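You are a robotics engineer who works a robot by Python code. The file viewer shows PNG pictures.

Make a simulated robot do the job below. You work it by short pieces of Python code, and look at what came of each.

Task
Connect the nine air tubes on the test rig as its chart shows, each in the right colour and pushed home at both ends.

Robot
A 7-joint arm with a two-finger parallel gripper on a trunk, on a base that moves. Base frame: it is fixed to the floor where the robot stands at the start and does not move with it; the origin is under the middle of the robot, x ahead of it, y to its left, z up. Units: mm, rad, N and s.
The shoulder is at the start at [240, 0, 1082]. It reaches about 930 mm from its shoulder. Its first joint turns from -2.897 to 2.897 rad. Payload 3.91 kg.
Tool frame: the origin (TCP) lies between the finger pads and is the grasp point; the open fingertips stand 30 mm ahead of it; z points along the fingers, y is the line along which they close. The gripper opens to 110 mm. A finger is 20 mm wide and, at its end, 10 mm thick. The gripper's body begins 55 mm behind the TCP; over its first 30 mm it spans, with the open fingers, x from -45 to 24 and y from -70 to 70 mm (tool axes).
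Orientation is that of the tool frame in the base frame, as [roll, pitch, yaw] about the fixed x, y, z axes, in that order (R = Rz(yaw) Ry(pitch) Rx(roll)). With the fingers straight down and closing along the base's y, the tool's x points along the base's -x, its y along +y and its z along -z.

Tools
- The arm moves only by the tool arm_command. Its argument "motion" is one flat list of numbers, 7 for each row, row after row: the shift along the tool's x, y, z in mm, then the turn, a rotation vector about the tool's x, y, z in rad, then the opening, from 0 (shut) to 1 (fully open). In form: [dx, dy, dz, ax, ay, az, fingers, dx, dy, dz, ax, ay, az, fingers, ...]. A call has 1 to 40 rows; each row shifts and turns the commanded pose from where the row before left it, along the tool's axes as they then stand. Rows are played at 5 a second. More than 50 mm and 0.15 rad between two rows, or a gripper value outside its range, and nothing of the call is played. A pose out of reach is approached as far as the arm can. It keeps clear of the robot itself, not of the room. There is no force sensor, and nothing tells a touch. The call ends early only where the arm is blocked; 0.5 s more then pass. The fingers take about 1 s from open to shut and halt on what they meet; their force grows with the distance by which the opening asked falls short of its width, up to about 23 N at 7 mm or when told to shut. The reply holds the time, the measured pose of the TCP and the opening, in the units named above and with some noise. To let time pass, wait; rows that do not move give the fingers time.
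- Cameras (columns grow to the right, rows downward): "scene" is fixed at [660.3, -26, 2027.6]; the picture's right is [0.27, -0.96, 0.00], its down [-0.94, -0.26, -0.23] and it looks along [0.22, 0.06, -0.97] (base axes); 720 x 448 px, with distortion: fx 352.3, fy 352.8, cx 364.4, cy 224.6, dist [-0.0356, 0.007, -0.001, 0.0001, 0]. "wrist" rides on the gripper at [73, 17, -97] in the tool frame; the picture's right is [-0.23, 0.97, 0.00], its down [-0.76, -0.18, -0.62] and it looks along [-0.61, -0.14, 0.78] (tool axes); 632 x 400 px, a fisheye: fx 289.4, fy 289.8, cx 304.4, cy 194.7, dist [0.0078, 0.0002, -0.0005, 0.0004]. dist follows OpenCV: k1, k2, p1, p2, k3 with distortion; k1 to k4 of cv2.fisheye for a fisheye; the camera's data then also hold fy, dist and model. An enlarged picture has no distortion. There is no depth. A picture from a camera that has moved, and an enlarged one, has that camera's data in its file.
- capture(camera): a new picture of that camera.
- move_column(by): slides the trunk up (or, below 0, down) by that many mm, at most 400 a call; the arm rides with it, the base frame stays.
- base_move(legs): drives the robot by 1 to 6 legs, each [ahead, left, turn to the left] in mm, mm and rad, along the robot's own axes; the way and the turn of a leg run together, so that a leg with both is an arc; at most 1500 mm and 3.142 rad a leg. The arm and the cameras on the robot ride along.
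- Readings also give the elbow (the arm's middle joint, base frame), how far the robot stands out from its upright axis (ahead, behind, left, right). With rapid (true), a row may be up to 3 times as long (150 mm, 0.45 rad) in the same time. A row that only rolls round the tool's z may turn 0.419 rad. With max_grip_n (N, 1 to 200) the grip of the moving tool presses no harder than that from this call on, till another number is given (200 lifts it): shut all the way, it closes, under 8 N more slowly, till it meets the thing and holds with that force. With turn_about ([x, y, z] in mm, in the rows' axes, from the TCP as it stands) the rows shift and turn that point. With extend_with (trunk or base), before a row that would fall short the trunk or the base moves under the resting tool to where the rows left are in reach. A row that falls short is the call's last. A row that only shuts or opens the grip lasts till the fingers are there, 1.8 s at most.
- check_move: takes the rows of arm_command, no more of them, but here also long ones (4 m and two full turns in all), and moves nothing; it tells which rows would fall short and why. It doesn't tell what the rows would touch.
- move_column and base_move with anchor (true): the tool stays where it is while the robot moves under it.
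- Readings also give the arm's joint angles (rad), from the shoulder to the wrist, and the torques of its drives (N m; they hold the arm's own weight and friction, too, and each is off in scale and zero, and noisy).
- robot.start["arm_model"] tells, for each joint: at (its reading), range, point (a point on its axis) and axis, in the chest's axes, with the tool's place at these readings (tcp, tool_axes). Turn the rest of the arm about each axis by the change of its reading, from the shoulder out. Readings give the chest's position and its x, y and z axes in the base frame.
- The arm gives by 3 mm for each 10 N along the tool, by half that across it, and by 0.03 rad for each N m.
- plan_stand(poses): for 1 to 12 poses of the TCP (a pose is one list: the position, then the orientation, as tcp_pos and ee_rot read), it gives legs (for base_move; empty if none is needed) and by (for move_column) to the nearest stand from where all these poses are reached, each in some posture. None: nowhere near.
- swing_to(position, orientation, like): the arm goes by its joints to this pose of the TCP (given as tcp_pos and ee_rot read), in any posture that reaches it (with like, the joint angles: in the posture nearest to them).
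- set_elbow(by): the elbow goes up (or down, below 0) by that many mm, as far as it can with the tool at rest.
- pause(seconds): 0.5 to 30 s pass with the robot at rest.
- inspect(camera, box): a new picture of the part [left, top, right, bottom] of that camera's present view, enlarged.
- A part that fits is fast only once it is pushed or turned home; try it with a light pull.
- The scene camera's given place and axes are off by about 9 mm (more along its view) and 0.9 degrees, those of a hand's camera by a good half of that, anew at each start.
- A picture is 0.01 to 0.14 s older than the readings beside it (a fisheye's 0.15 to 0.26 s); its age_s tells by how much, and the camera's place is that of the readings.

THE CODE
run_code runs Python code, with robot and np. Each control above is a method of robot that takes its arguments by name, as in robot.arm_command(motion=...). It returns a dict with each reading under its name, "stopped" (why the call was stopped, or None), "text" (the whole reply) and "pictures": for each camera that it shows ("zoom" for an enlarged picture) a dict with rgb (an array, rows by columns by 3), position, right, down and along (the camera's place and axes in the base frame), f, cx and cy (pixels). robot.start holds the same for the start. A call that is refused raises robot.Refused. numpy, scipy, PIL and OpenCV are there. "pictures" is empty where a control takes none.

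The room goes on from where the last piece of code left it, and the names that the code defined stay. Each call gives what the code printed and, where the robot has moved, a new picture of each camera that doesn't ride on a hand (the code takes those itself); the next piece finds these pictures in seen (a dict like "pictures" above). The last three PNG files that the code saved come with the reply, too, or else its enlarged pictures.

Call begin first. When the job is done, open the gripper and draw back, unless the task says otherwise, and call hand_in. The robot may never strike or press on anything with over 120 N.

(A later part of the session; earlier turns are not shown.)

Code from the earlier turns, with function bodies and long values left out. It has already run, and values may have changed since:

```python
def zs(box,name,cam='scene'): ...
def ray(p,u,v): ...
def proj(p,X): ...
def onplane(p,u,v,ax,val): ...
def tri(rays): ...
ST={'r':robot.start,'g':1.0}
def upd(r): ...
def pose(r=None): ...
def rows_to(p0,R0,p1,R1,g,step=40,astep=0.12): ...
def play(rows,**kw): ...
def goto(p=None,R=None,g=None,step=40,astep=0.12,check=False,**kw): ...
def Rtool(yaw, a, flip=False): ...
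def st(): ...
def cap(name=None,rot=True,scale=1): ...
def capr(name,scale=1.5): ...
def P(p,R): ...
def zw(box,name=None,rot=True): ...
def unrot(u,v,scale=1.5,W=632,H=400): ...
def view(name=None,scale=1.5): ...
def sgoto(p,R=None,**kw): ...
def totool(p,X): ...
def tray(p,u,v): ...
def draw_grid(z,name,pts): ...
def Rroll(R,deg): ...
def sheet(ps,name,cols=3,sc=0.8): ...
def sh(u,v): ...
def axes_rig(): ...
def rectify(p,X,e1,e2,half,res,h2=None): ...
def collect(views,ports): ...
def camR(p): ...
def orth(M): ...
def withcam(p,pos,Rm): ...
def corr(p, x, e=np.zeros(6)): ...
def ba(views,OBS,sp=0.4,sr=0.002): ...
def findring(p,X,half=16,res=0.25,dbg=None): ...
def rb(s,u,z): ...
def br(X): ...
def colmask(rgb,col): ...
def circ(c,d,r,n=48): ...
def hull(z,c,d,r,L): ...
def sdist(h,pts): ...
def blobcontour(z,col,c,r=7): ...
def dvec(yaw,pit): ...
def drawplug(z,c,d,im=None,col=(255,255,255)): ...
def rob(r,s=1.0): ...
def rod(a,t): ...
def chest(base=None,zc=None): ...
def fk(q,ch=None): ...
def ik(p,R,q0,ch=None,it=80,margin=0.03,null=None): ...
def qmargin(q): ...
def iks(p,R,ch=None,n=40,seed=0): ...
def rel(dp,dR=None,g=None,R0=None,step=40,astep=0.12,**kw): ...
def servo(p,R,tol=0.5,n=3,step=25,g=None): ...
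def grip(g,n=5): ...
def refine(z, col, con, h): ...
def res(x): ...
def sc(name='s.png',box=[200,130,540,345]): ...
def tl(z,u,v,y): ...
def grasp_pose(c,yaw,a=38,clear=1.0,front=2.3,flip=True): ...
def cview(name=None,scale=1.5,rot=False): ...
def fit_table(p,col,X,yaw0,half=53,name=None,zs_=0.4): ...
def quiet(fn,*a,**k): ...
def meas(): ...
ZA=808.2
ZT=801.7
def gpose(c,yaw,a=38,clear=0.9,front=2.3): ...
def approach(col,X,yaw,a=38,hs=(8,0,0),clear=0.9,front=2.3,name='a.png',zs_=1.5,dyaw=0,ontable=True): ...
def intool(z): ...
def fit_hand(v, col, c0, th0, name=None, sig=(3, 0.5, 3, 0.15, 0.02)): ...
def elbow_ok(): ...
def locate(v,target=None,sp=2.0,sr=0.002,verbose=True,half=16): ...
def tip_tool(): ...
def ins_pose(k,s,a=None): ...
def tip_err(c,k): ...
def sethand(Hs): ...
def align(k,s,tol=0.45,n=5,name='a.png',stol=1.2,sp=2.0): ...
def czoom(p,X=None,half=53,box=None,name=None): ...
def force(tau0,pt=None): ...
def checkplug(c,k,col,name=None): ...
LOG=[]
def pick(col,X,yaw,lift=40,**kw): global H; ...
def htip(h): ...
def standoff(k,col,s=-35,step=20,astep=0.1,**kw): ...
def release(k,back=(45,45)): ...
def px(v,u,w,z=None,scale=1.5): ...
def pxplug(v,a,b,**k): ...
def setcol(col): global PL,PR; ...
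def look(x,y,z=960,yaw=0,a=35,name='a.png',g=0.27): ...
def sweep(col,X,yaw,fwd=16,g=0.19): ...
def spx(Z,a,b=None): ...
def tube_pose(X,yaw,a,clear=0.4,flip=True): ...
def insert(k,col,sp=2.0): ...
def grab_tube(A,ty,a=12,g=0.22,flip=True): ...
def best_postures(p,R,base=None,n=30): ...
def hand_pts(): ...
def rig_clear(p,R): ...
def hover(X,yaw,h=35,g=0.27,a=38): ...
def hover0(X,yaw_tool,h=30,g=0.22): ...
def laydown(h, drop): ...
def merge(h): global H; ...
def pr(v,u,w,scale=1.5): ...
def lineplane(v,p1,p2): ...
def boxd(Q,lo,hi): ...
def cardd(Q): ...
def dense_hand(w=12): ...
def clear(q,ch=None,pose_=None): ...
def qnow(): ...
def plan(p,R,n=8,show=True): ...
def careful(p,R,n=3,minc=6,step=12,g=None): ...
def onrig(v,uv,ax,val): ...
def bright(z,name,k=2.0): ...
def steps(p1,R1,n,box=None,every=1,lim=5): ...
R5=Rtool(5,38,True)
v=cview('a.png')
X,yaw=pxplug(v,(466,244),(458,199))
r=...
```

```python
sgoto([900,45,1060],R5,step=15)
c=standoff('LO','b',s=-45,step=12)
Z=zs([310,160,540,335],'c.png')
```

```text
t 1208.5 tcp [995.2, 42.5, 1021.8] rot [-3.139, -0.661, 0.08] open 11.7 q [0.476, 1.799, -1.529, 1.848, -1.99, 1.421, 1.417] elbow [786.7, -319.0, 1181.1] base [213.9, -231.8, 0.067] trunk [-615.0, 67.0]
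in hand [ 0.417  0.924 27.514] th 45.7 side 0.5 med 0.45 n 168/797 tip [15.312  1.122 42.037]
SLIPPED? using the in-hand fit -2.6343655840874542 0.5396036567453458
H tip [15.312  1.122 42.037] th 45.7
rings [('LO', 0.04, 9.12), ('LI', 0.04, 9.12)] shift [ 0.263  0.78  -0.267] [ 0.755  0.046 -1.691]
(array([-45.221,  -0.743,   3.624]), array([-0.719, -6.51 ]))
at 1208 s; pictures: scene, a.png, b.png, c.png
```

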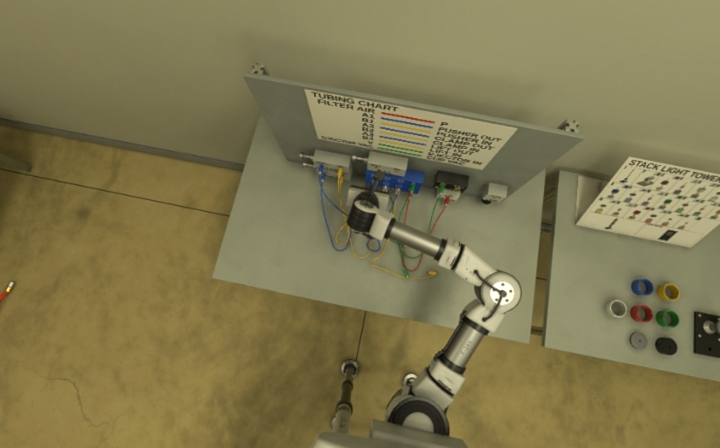

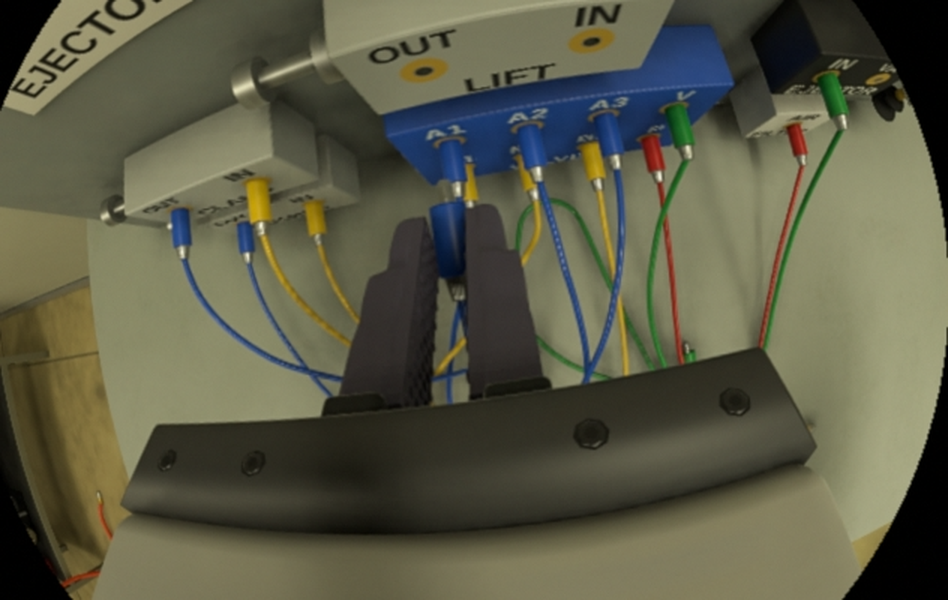

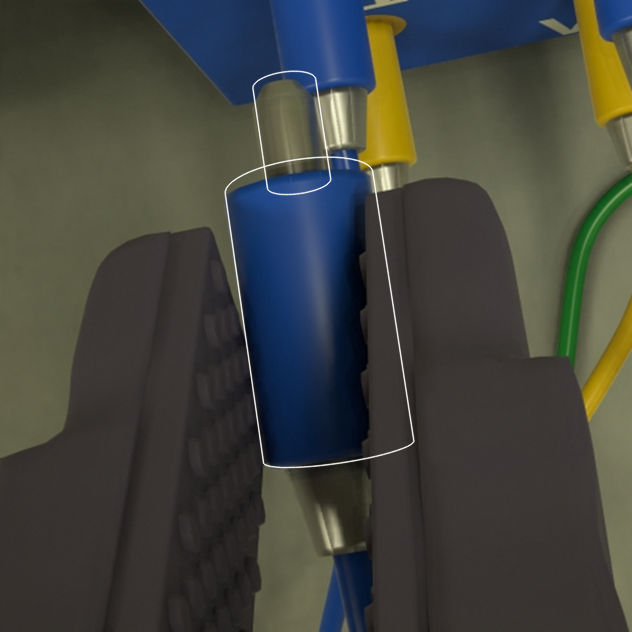

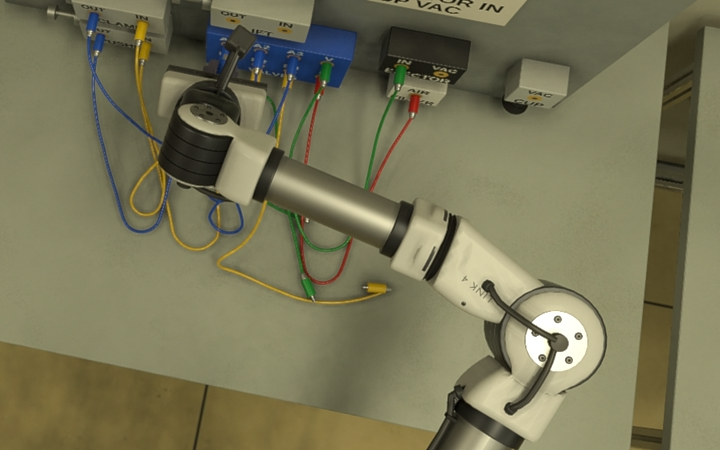

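```python
th_=np.radians(52.2);H=(np.array([-1.323,0.42,29.5]),np.array([np.sin(th_),0.005,np.cos(th_)]),th_);ST['hs']=[H,H,H];print(tip_tool())
sgoto(ins_pose('LO',-60)[0]+[0,55,0],ins_pose('LO',-60)[1],step=12);upd(robot.pause(seconds=0.5))
v=cview();hh=fit_hand(v,'b',H[0],H[2],name='b.png')
```

```text
[15.116  0.524 42.251]
in hand [-1.356  0.457 29.554] th 52.0 side 1.2 med 0.28 n 360/787 tip [15.041  0.909 42.351]
at 1211 s; pictures: scene, b.png
```

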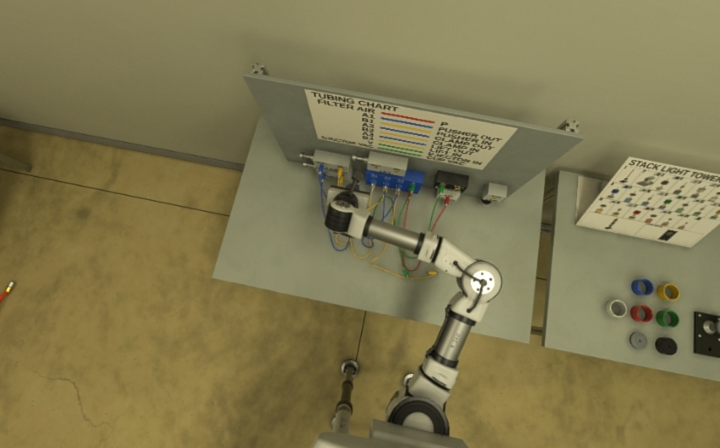

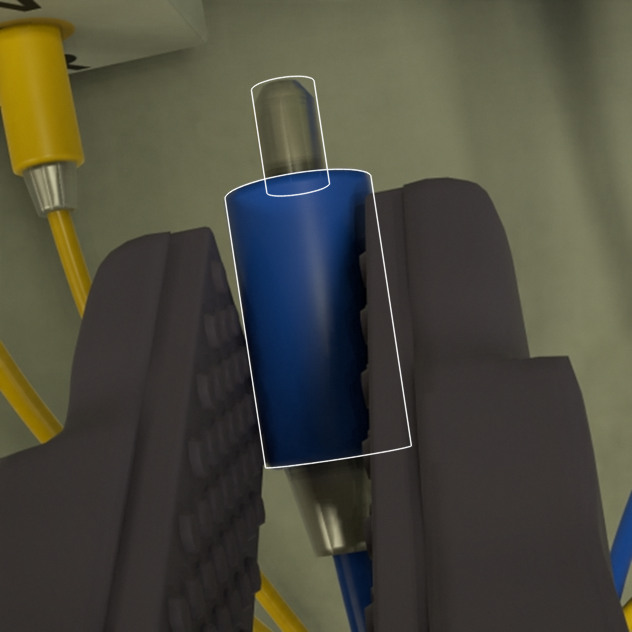

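```python
RING=9.10
sgoto(*ins_pose('LO',-45),step=12);upd(robot.pause(seconds=0.5))
c=locate(cview(),'LO');print(tip_err(c,'LO'))
c=align('LO',-15,name=None);locate(cview(),'LO')
c=align('LO',-4,name=None);locate(cview(),'LO')
if insert('LO','b'): v=release('LO')
print(LOG[-1])
```

```text
rings [('LO', 0.02, 9.06), ('LI', 0.02, 9.06)] shift [0.559 0.656 0.218] [ 0.557 -0.055 -0.436]
(array([-43.367,  -1.287,   1.232]), array([ 0.096, -0.011]))
tip [-43.365  -1.286   1.231] ang [ 0.095 -0.011]
tip [-15.588   0.138  -1.1  ] ang [ 0.011 -0.057]
tip [-14.664   0.263  -0.05 ] ang [0.071 0.002]
rings [('LO', 0.02, 9.05), ('LI', 0.02, 9.05)] shift [ 0.896  0.127 -0.268] [ 0.697 -0.049 -1.324]
tip [-14.659   0.263  -0.062] ang [0.069 0.002]
tip [-3.819  0.45   0.735] ang [ 0.097 -0.052]
tip [-4.766  0.287 -0.477] ang [0.026 0.03 ]
tip [-3.532 -0.639 -0.55 ] ang [0.002 0.028]
tip [-3.723  0.484  0.493] ang [ 0.032 -0.095]
tip [-3.741  0.473  0.453] ang [ 0.032 -0.098]
rings [('LO', 0.0, 9.1), ('LI', 0.0, 9.09)] shift [0.795 0.246 0.091] [ 0.101 -0.109 -0.217]
tip [-3.743  0.475  0.457] ang [ 0.034 -0.098]
tip [-15.038  -0.318   0.198] ang [ 0.069 -0.017]
tip [-15.035  -0.317   0.186] ang [ 0.069 -0.017]
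tip [-4.079  0.144 -0.085] ang [ 0.085 -0.078]
cmd 5.5 tip [2.581 0.366 0.456] (joints [ 2.842 -1.469 -1.163] ) F [ 5.475 -0.08  -0.034]
cmd 11.0 tip [6.929 0.413 0.804] (joints [ 7.492 -1.34  -1.285] ) F [10.037  0.014 -1.017]
cmd 15.5 tip [8.755 0.439 0.819] (joints [ 7.628 -2.16  -1.089] ) F [15.237  1.568  1.223]
cmd 5.7 tip [8.731 0.257 0.218] (joints [ 6.818 -0.799  0.265] ) F [-6.646 -2.151 -2.288]
HELD
opening 24.7
('LO', 'b', 8.76, -6.6, np.True_)
at 1234 s; pictures: scene, a.png, b.png, c.png
```

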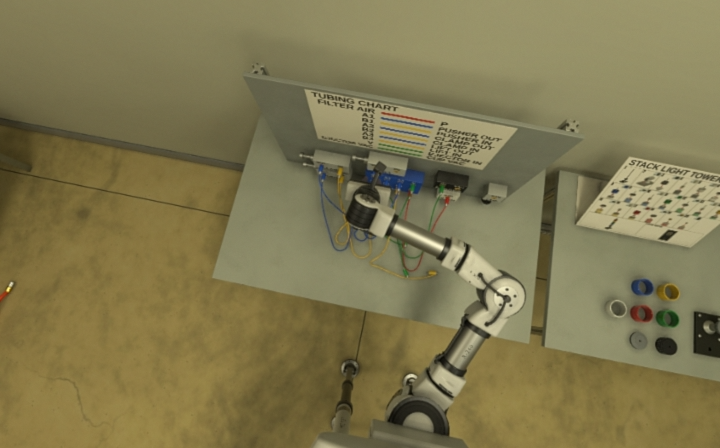

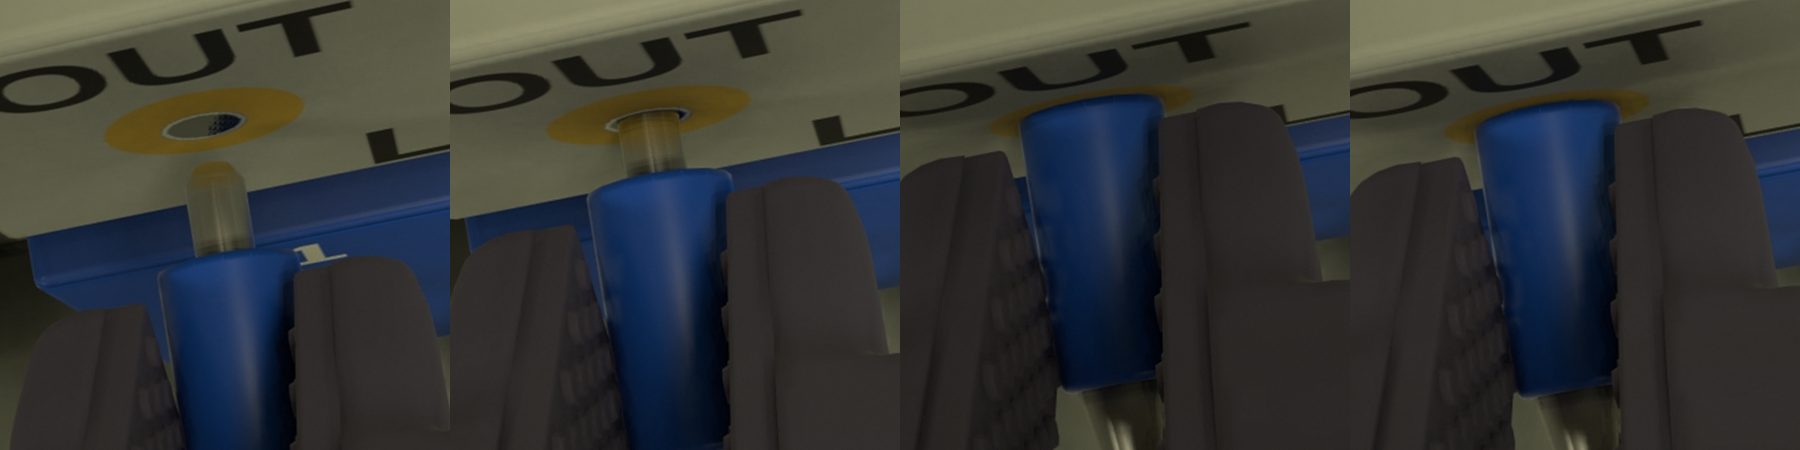

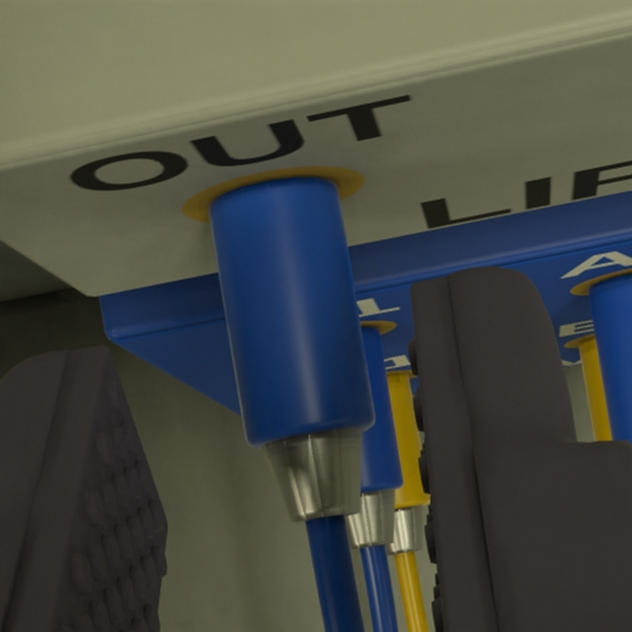

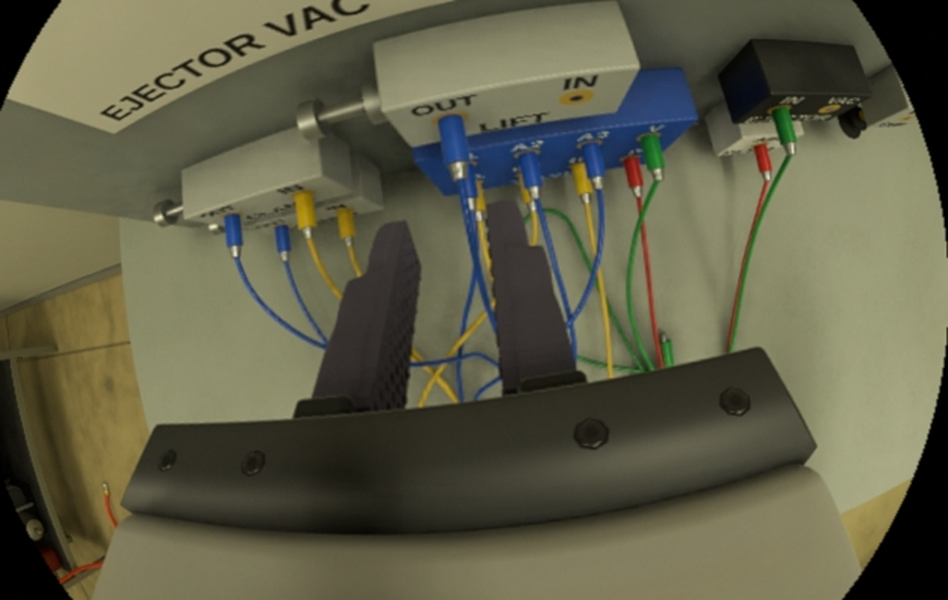

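```python
sgoto([920,-60,1080],Rtool(5,30,True))
upd(robot.base_move(legs=[[-110,0,0]]));upd(robot.pause(seconds=2));st()
v=look(760,-200,960,5,25,'a.png',g=0.22)
z=czoom(v,np.array([810,-190,ZA]),half=90,name='b.png')
Z=zs([310,160,540,335],'c.png')
```

```text
t 1238.2 tcp [812.7, -69.0, 1081.8] rot [3.129, -0.524, 0.089] open 24.7 q [0.791, 1.854, -1.288, 2.084, -1.695, 1.546, 1.312] elbow [624.1, -424.4, 1214.2] base [105.8, -238.3, 0.066] trunk [-616.0, 66.0]
t 1240.2 tcp [760.9, -200.5, 959.7] rot [-3.138, -0.436, 0.083] open 24.7 q [1.22, 1.649, -1.459, 2.381, -1.834, 1.414, 1.176] elbow [522.8, -535.8, 1133.7] base [105.8, -238.3, 0.066] trunk [-616.0, 66.0]
at 1240 s; pictures: scene, a.png, b.png, c.png
```

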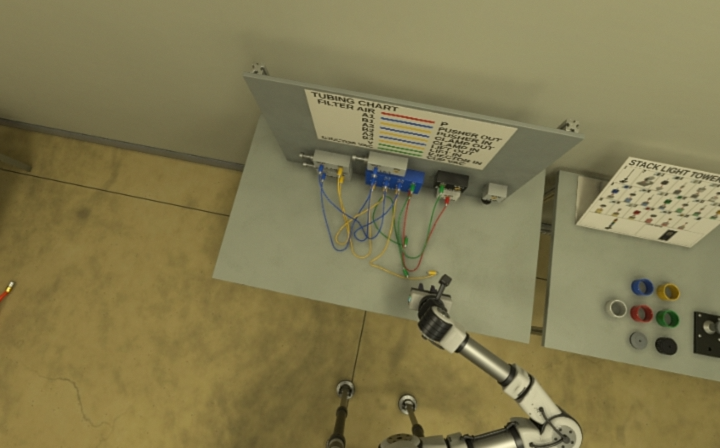

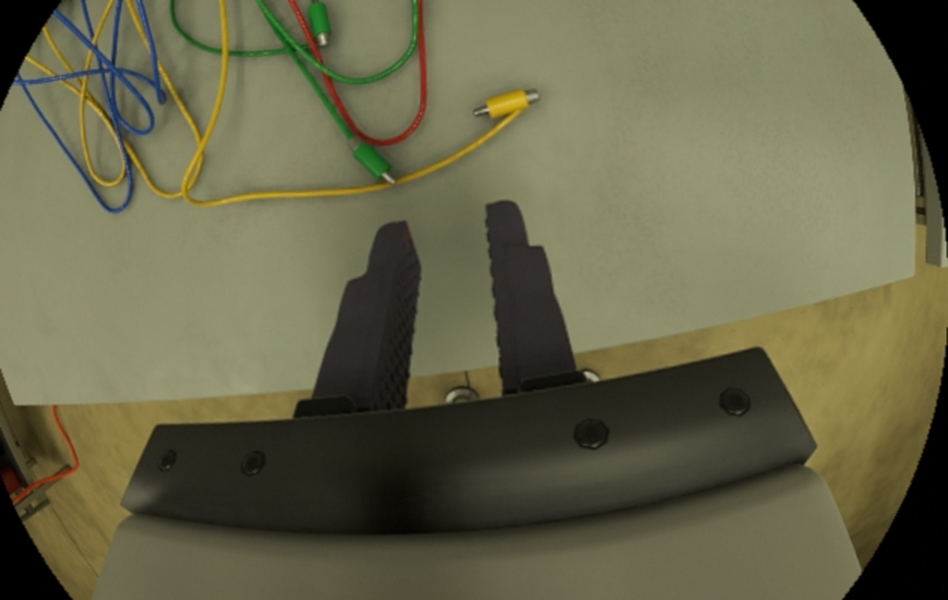

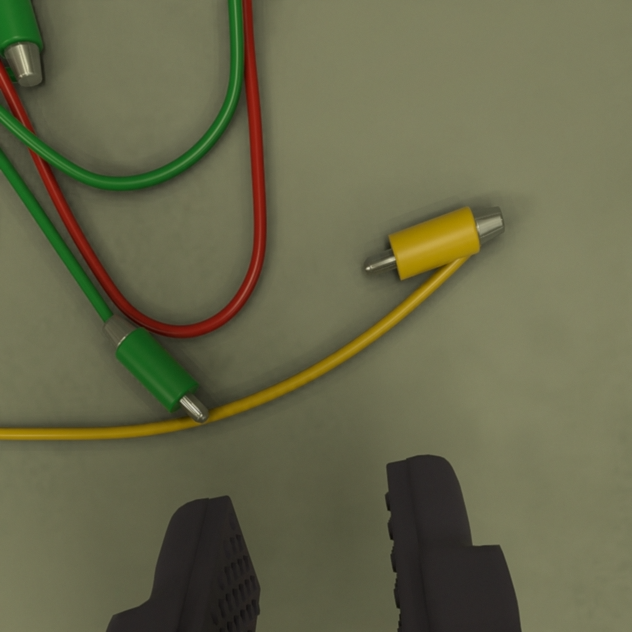

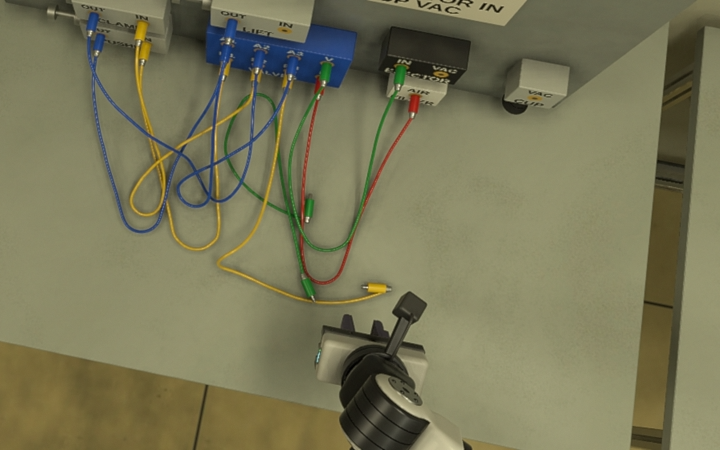

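```python
pts=np.array([onplane(z,u,w,2,ZT+2.2) for u,w in [(500,221),(462,262),(400,313),(345,352),(290,386),(210,415)]]);print(np.round(pts,1))
A=pts[3]*0.6+pts[4]*0.4;d_=pts[2]-pts[4];ty=np.degrees(np.arctan2(d_[1],d_[0]));print(A,ty,np.linalg.norm(A-pts[0]))
tp,tR=tube_pose(A,ty,20,clear=0.7);best_postures(tp,tR)
sgoto(tp+[0,0,100],tR,g=0.22);sgoto(tp+[0,0,55],tR);upd(robot.pause(seconds=0.5));st();elbow_ok()
v=cview('a.png');z=czoom(v,A,half=75,name='b.png')
```

```text
[[ 842.5 -246.6  803.9]
 [ 832.8 -234.9  803.9]
 [ 821.  -215.5  803.9]
 [ 811.9 -197.7  803.9]
 [ 804.  -179.6  803.9]
 [ 798.2 -153.1  803.9]]
[ 808.717 -190.474  803.9  ] -64.5910018179957 65.50122174738584
None neg None pos (array([ 0.802,  1.7  , -1.857,  1.995, -1.811,  1.513,  2.411]), np.float64(0.46))
t 1244.9 tcp [812.7, -187.2, 889.5] rot [3.138, -0.347, -1.125] open 24.7 q [0.834, 1.676, -1.693, 1.997, -1.77, 1.663, 2.353] elbow [627.2, -447.0, 1135.1] base [103.8, -237.3, 0.064] trunk [-616.0, 66.0]
at 1245 s; pictures: scene, a.png, b.png
```

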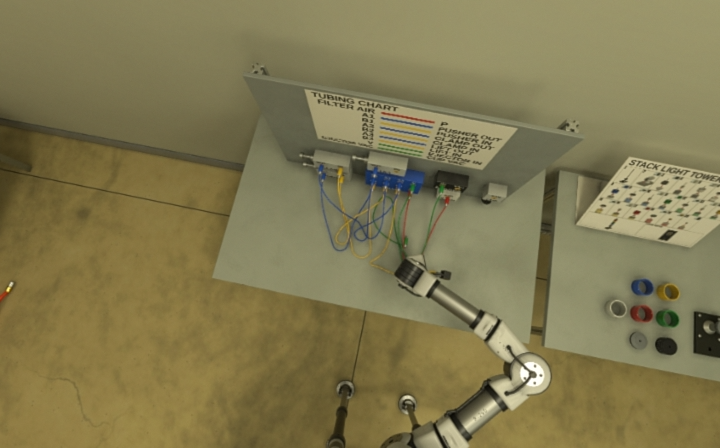

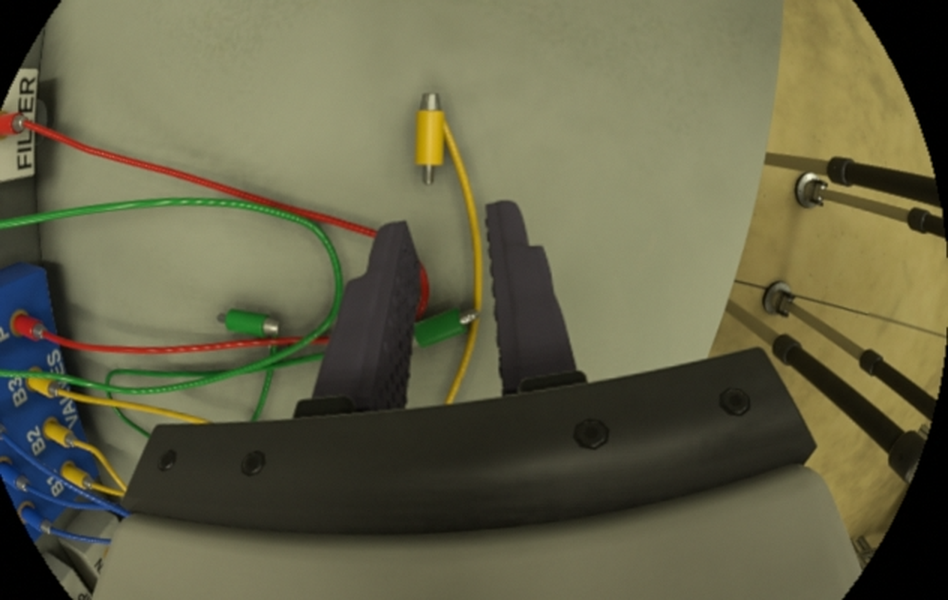

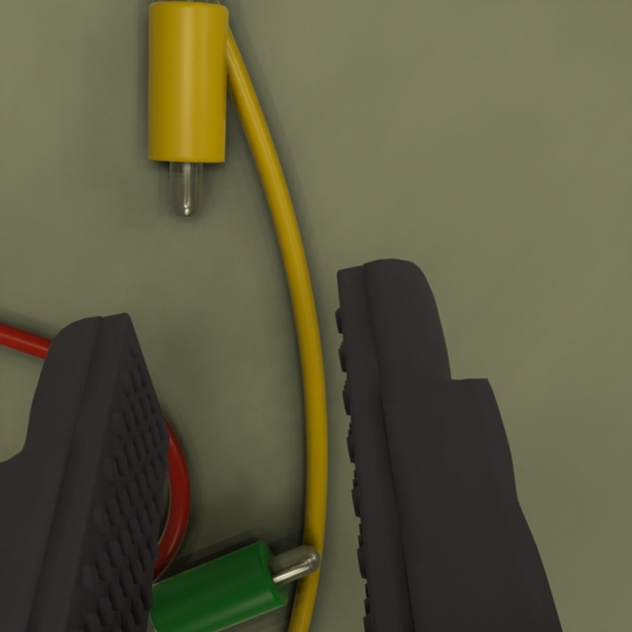

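```python
A2=onplane(z,307,325,2,ZT+2.2);print(A2,onplane(z,187,212,2,ZA))
r=grab_tube(A2,ty,a=20)
rel([-25,-8,4],step=5);rel([0,0,70],step=8);upd(robot.pause(seconds=1.5));st()
v=cview('b.png');Z=zs([310,160,540,335],'c.png')
```

```text
[ 809.173 -191.708  803.9  ] [ 833.758 -206.124  808.2  ]
opening 2.7
t 1254.8 tcp [782.3, -197.6, 905.2] rot [-3.136, -0.348, -1.131] open 2.4 q [0.904, 1.709, -1.658, 2.114, -1.738, 1.679, 2.396] elbow [608.9, -463.7, 1147.4] base [103.8, -237.3, 0.064] trunk [-616.0, 66.0]
at 1255 s; pictures: scene, a.png, b.png, c.png
```

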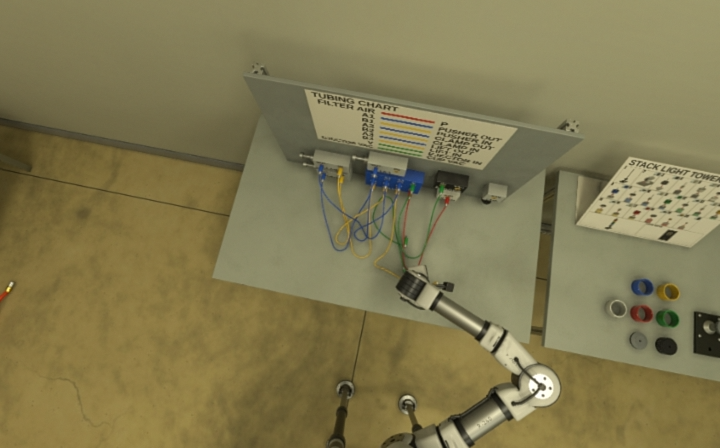

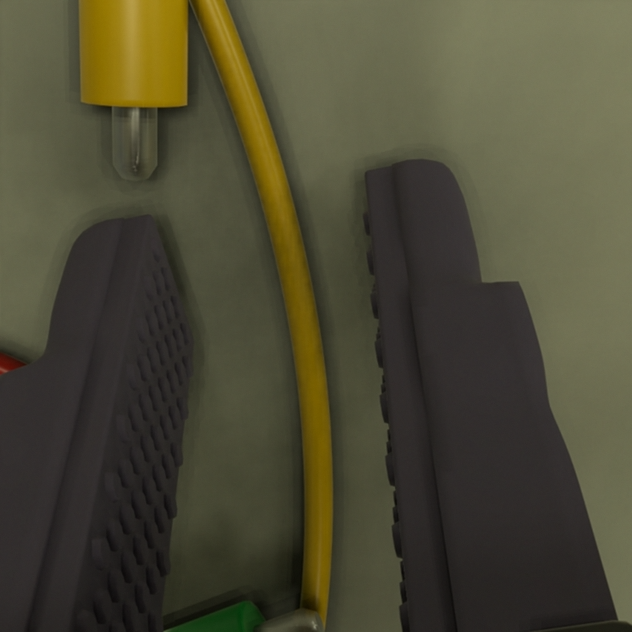

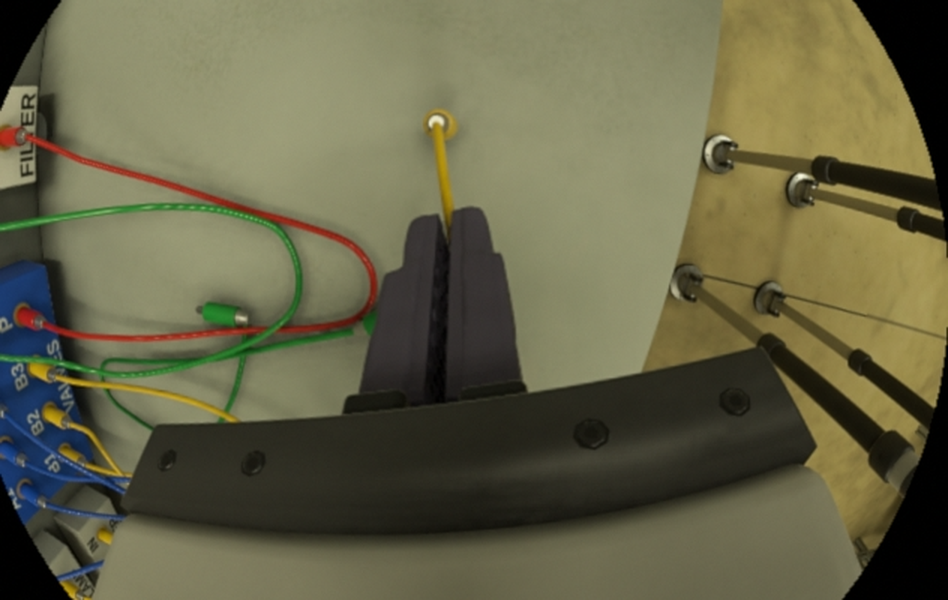

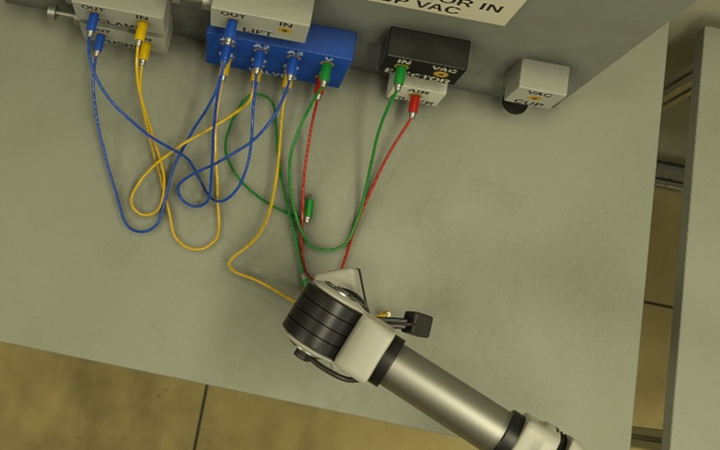

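```python
h=dvec(np.radians(ty),0)
rel(h*55+[0,0,-2],step=8);upd(robot.pause(seconds=1.5))
laydown(h,70);cview('a.png')
grip(0.22,3);rel([0,0,35],step=10);upd(robot.pause(seconds=1));v=cview('b.png');st()
```

```text
opening 24.8
t 1270.9 tcp [785.0, -202.6, 872.2] rot [-3.135, -0.349, -1.131] open 24.8 q [0.902, 1.665, -1.728, 2.1, -1.808, 1.641, 2.398] elbow [612.0, -467.2, 1131.8] base [103.8, -237.3, 0.064] trunk [-616.0, 66.0]
at 1271 s; pictures: scene, a.png, b.png
```

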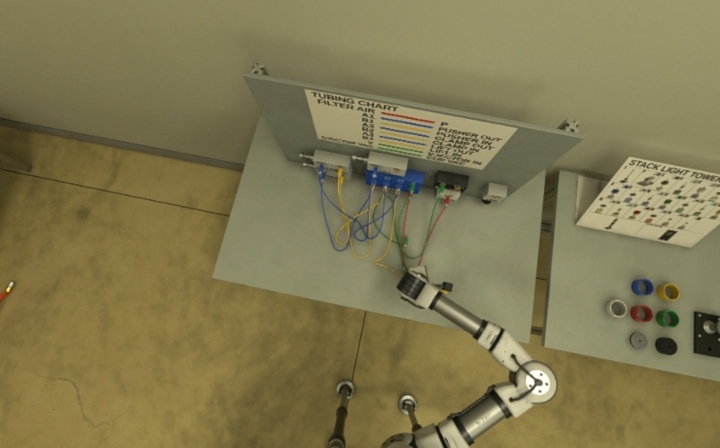

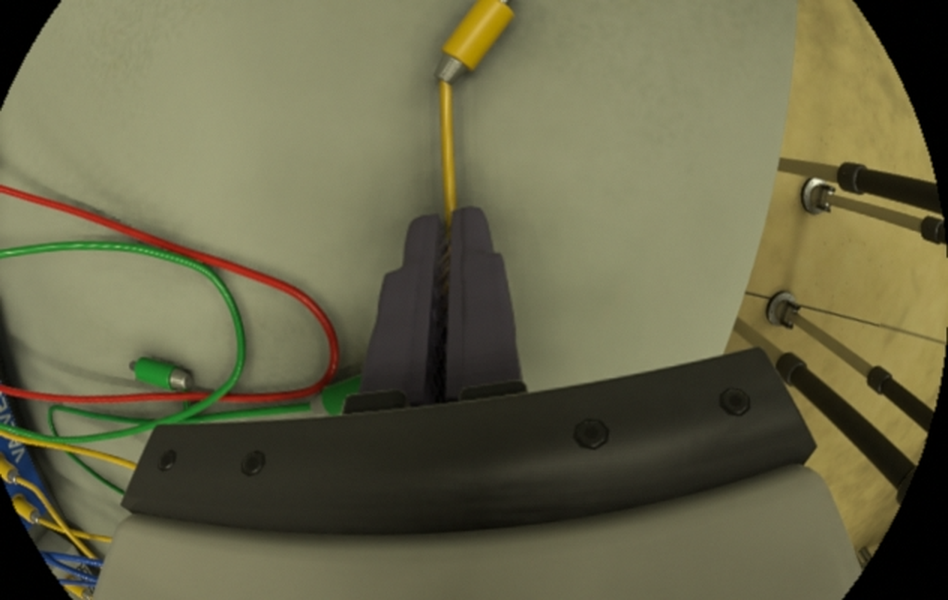

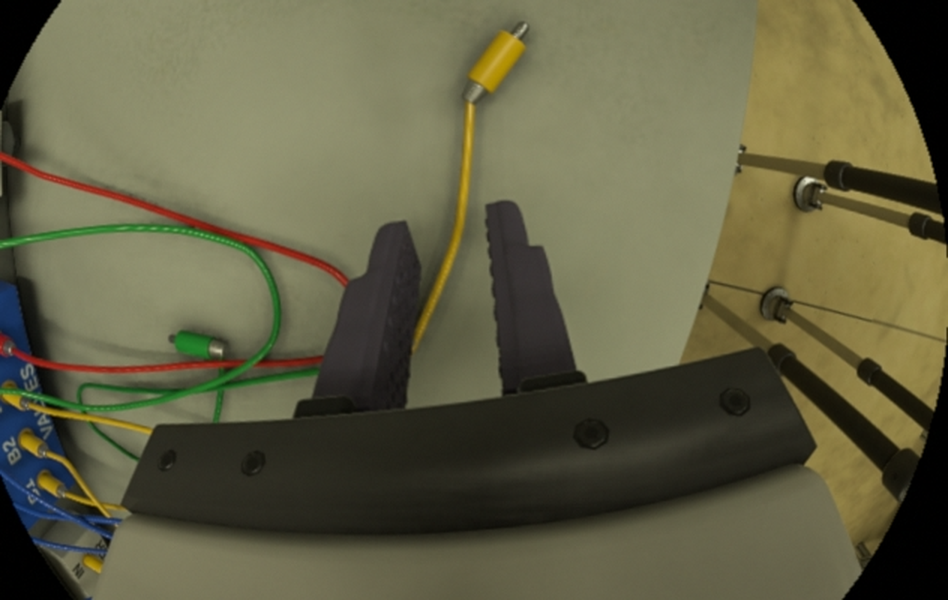

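```python
setcol('y')
X,yaw=pxplug(v,(497,61),(523,25));print(X,yaw)
gp,gR=grasp_pose(X,yaw)
for b in [(104,-237,0.064),(0,-237,0.064),(104,-100,0.064),(104,0,0.064),(20,-50,0.064),(104,100,0.064)]: best_postures(gp,gR,b)
```

```text
[ 790.84  -279.673  808.2  ] -109.98169620272157
(104, -237, 0.064) neg None pos None
(0, -237, 0.064) neg None pos (array([ 0.452,  1.818, -2.237,  1.327, -1.407,  1.619,  2.719]), np.float64(0.28))
(104, -100, 0.064) neg None pos (array([ 1.003,  1.728, -1.987,  1.782, -1.757,  1.745,  2.749]), np.float64(0.25))
(104, 0, 0.064) neg None pos (array([ 1.128,  1.776, -2.05 ,  1.697, -1.803,  1.619,  2.552]), np.float64(0.39))
(20, -50, 0.064) neg None pos (array([ 0.847,  1.766, -2.119,  1.398, -1.679,  1.6  ,  2.501]), np.float64(0.4))
(104, 100, 0.064) neg None pos (array([ 1.213,  1.775, -2.088,  1.533, -1.845,  1.507,  2.338]), np.float64(0.39))
at 1271 s; pictures: none, as the robot has not moved
```

```python
sgoto([790,-380,1000],Rtool(-65,30,True),g=0.27)
upd(robot.base_move(legs=[[-10,200,0]]));upd(robot.pause(seconds=2));st()
r=sgoto(gp+[0,0,110],gR,g=0.27);st();elbow_ok()
hover(X,yaw,h=35);v=cview('c.png')
h_=pick('y',X,yaw,lift=60,hs=(15,0,0))
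```

```text
t 1276.5 tcp [766.2, -182.3, 999.4] rot [3.132, -0.523, -1.13] open 29.9 q [1.311, 1.876, -1.532, 2.115, -1.763, 1.672, 1.995] elbow [462.9, -338.8, 1211.1] base [80.6, -42.2, 0.063] trunk [-617.0, 65.0]
t 1279.0 tcp [798.3, -263.2, 942.2] rot [-3.14, -0.665, -1.923] open 29.9 q [1.1, 1.84, -1.819, 1.682, -1.717, 1.843, 2.499] elbow [530.2, -308.9, 1189.7] base [80.6, -42.2, 0.063] trunk [-617.0, 65.0]
rig clearance 197.4
t 1280.4 tcp [796.5, -263.4, 866.4] rot [-3.14, -0.665, -1.92] open 29.9 q [1.052, 1.784, -1.969, 1.669, -1.754, 1.717, 2.569] elbow [540.6, -300.8, 1165.1] base [80.6, -42.2, 0.063] trunk [-617.0, 65.0]
plug [ 792.12  -275.713  808.11 ] yaw -111.4 pitch 1.0 med 0.05 n 339/567
plug [ 791.52  -278.659  807.547] yaw -111.7 pitch 2.8 med 0.17 n 372/495
plug [ 790.67  -277.617  808.138] yaw -111.6 pitch 1.6 med 0.10 n 459/621
plug [ 791.757 -278.747  807.582] yaw -111.5 pitch 1.8 med 0.12 n 458/616
left [ 0.627  0.342 -0.116] ang 0.007
pre [-2.02   0.211 29.216] th 54.0 tip [14.787  0.333 41.427]
opening 11.9
in hand [-1.782  0.577 29.185] th 51.6 side 0.6 med 0.43 n 93/319 tip [14.504  0.782 42.083]
H tip [14.696  0.63  41.648] th 53.2
at 1287 s; pictures: scene, c.png, a.png, b.png
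```

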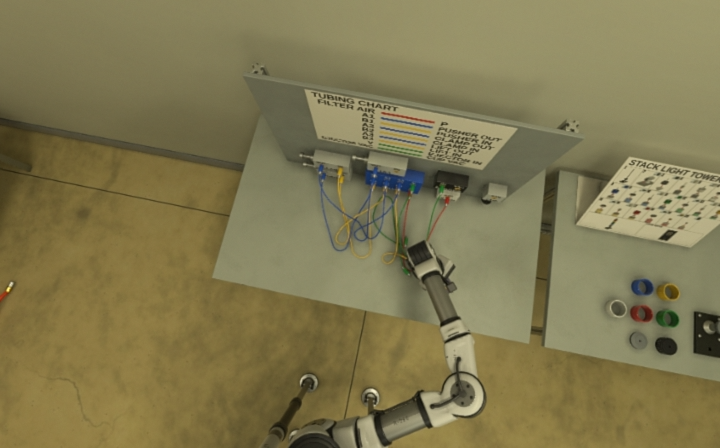

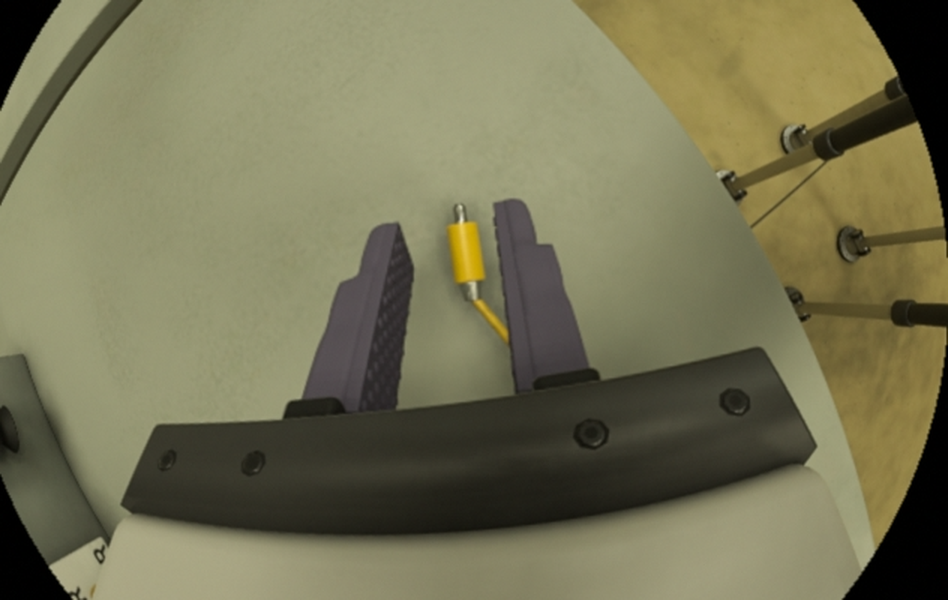

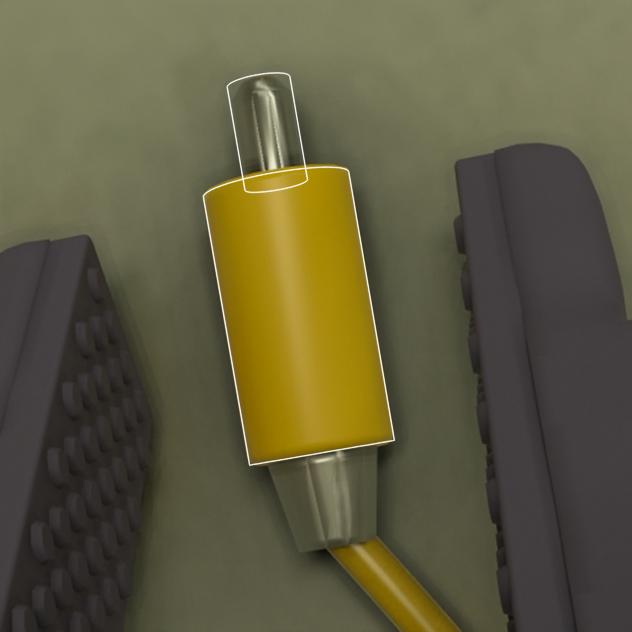

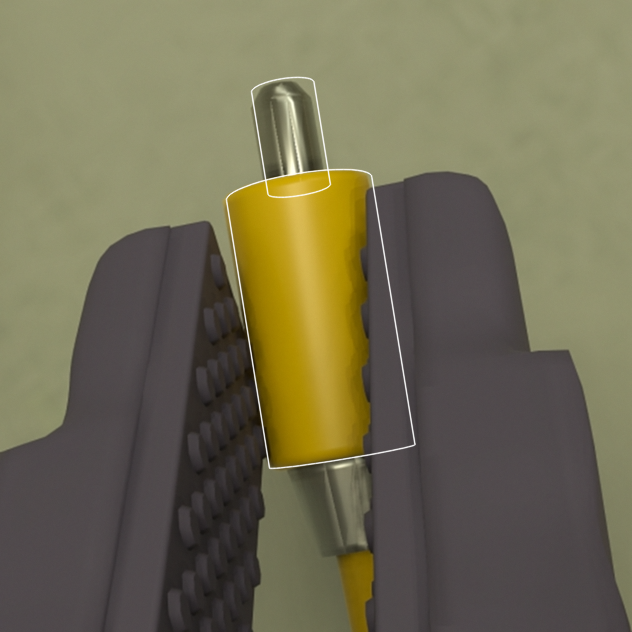

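```python
th_=np.radians(52.1);H=(np.array([-1.87,0.45,29.2]),np.array([np.sin(th_),0.005,np.cos(th_)]),th_);ST['hs']=[H,H,H];print(tip_tool())
r=sgoto([790,-230,1080],Rtool(-75,38,True),step=15,astep=0.08)
if r: r=sgoto([790,-120,1150],Rtool(-20,38,True),step=15,astep=0.08)
if r: r=sgoto([800,-20,1140],Rtool(5,38,True),step=15,astep=0.08)
upd(robot.pause(seconds=0.5));st();Z=zs([310,160,540,335],'a.png');cview('b.png')
for b in [(80,-42,0.064),(190,-42,0.064),(200,-130,0.064)]: best_postures(*ins_pose('LI',15),b)
```

```text
[14.523  0.554 41.962]
t 1295.7 tcp [798.6, -18.6, 1139.1] rot [3.136, -0.666, 0.084] open 11.9 q [1.225, 1.833, -1.124, 2.157, -1.66, 1.417, 1.005] elbow [486.7, -327.5, 1211.8] base [80.6, -42.2, 0.063] trunk [-617.0, 65.0]
(80, -42, 0.064) neg None pos (array([ 0.678,  1.483, -1.239,  1.297, -2.096,  1.296,  0.554]), np.float64(0.68))
(190, -42, 0.064) neg None pos (array([ 0.937,  1.526, -1.336,  1.782, -2.045,  1.349,  0.817]), np.float64(0.64))
(200, -130, 0.064) neg None pos (array([ 0.771,  1.557, -1.362,  1.791, -2.09 ,  1.408,  0.989]), np.float64(0.6))
at 1296 s; pictures: scene, a.png, b.png
```

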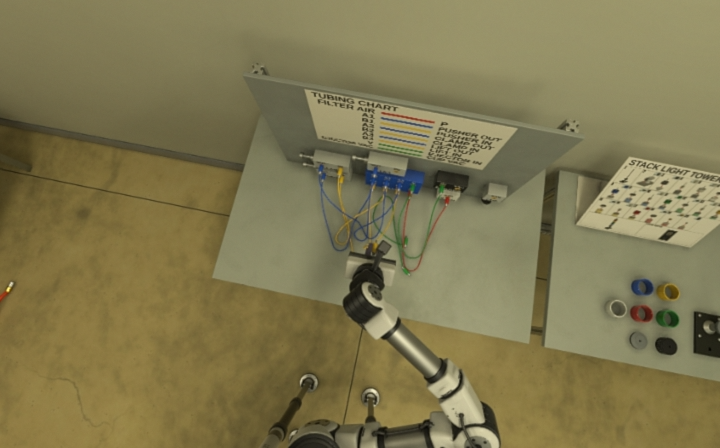

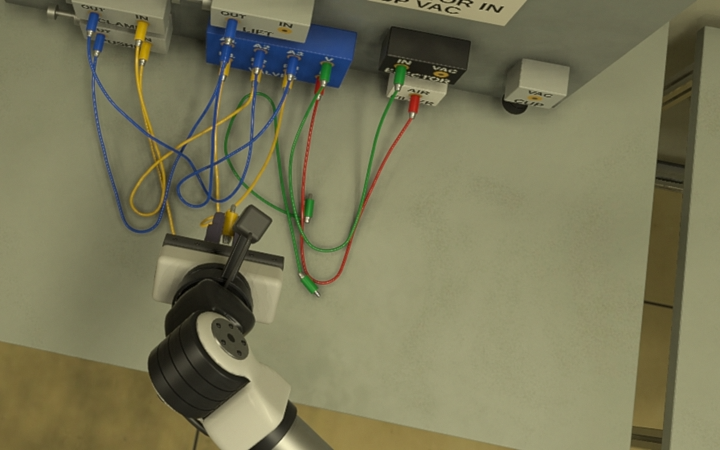

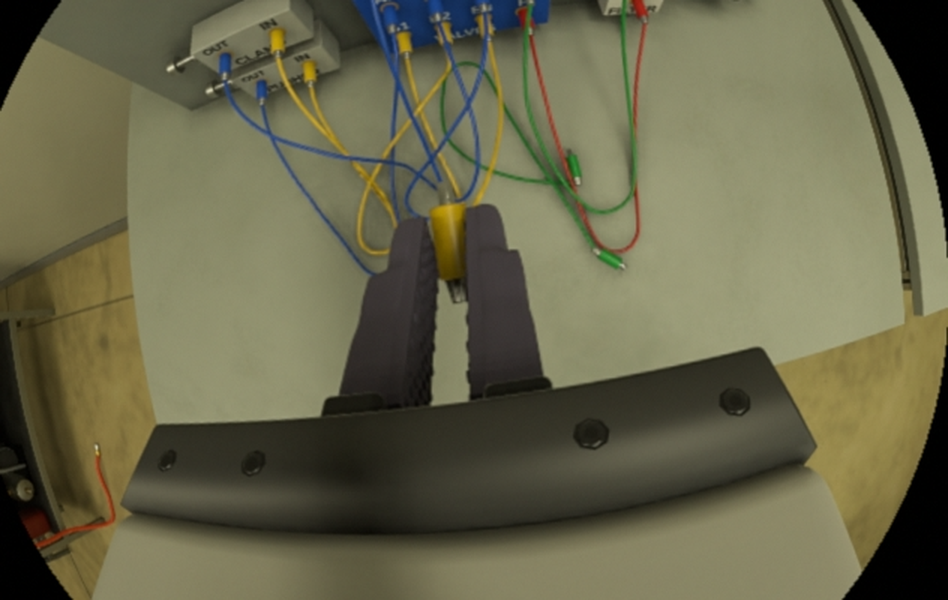

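```python
RING=9.08
sgoto([800,-25,1060],R5,step=15)
upd(robot.base_move(legs=[[110,0,0]]));upd(robot.pause(seconds=2));st()
print(goto(*ins_pose('LI',-45),check=True),goto(*ins_pose('LI',20),check=True),rig_clear(*ins_pose('LI',9)))
H0=H
c=standoff('LI','y',s=-45,step=12)
Z=zs([310,160,540,335],'c.png')
```

```text
t 1300.9 tcp [909.9, -16.9, 1060.3] rot [-3.136, -0.664, 0.09] open 11.9 q [1.257, 1.73, -1.29, 2.258, -1.833, 1.328, 1.051] elbow [593.9, -332.1, 1171.2] base [191.4, -32.4, 0.063] trunk [-620.0, 63.0]
every row is in reach every row is in reach 1.9
t 1304.2 tcp [999.9, -21.9, 1020.7] rot [3.14, -0.66, 0.086] open 11.9 q [1.105, 1.679, -1.433, 1.995, -1.943, 1.241, 0.951] elbow [643.1, -308.8, 1148.7] base [191.4, -32.4, 0.063] trunk [-620.0, 63.0]
in hand [-1.84   0.563 29.15 ] th 51.8 side 0.8 med 0.44 n 363/683 tip [14.488  0.844 41.991]
H tip [14.515  0.626 41.969] th 52.0
rings [('LI', 0.0, 9.07)] shift [-0.284  0.166  0.794] [ 0.043 -0.023  0.02 ]
(array([-45.86 ,   0.137,   1.971]), array([-0.372, -0.014]))
at 1304 s; pictures: scene, a.png, b.png, c.png
```

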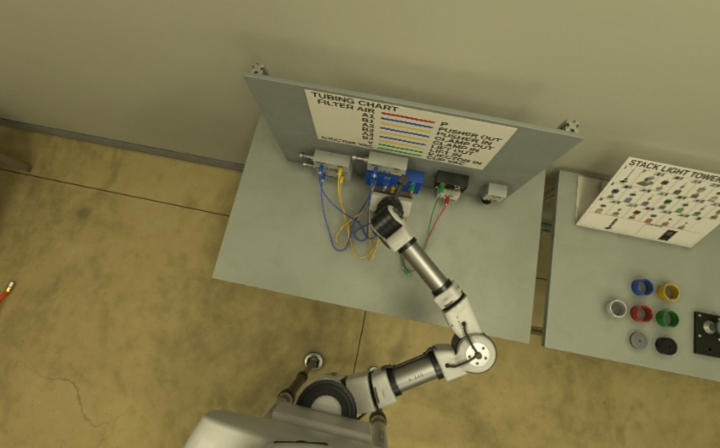

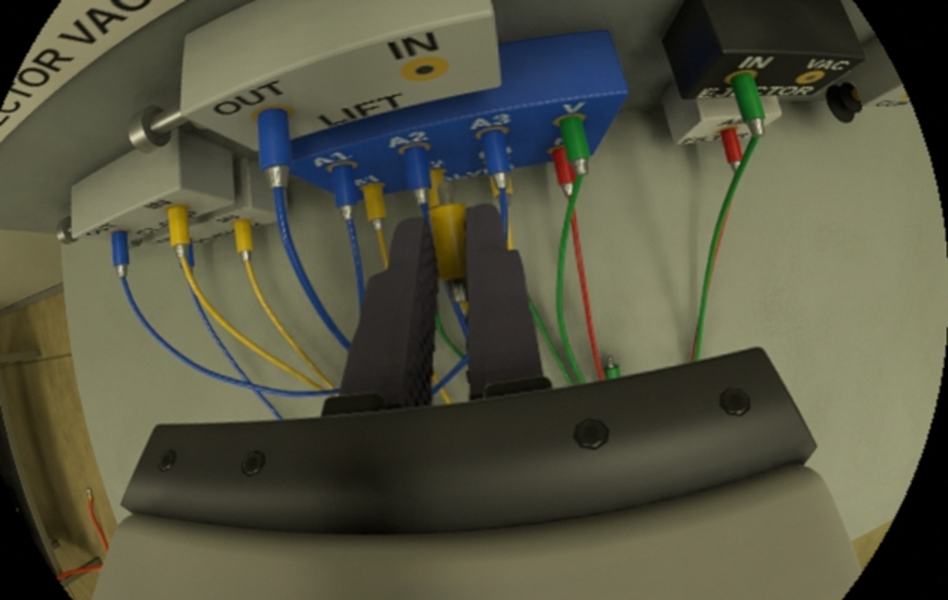

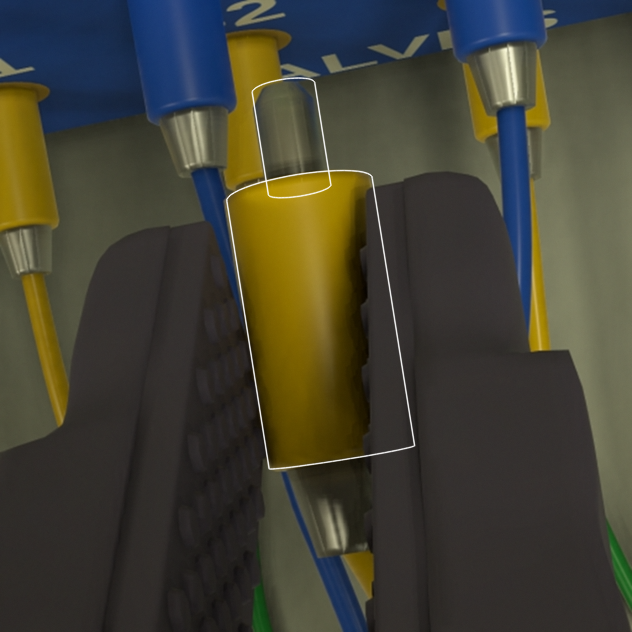

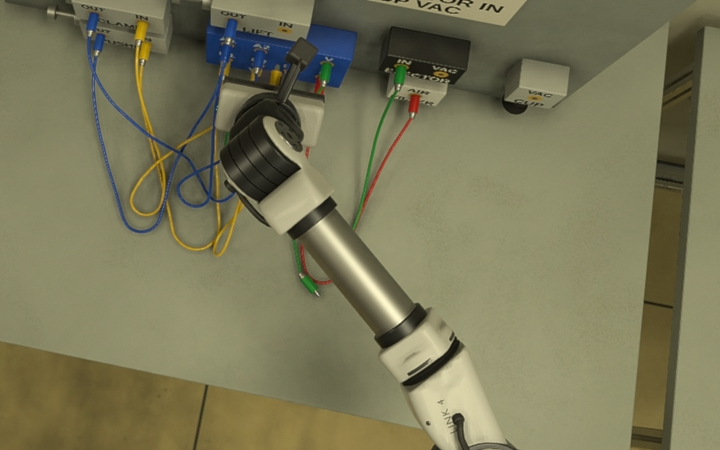

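```python
RING=9.06
if insert('LI','y'): v=release('LI')
print(LOG[-1])
```

```text
tip [-45.687   0.175   1.669] ang [-0.372 -0.014]
tip [-15.418  -1.455  -1.65 ] ang [-0.257 -0.088]
tip [-15.06    0.664   0.672] ang [-0.244 -0.028]
tip [-15.056   0.666   0.656] ang [-0.244 -0.028]
tip [-2.956  0.405 -0.988] ang [-0.215 -0.24 ]
tip [-4.21   0.16   0.838] ang [-0.334 -0.097]
tip [-4.275  0.09  -0.042] ang [-0.192 -0.081]
cmd 5.5 tip - (joints [ 3.012 -0.312  0.512] ) F [ 6.35  -0.142  0.445]
cmd 11.0 tip - (joints [ 7.314 -1.191  0.08 ] ) F [ 8.479 -0.228  0.834]
cmd 15.5 tip - (joints [ 8.667 -1.514  1.65 ] ) F [16.515 -0.846  1.308]
cmd 5.7 tip - (joints [ 8.494 -1.827 -0.254] ) F [-7.797 -1.137  0.109]
HELD
opening 23.8
('LI', 'y', 8.67, -7.8, np.True_)
at 1322 s; pictures: scene, a.png, b.png, c.png
```

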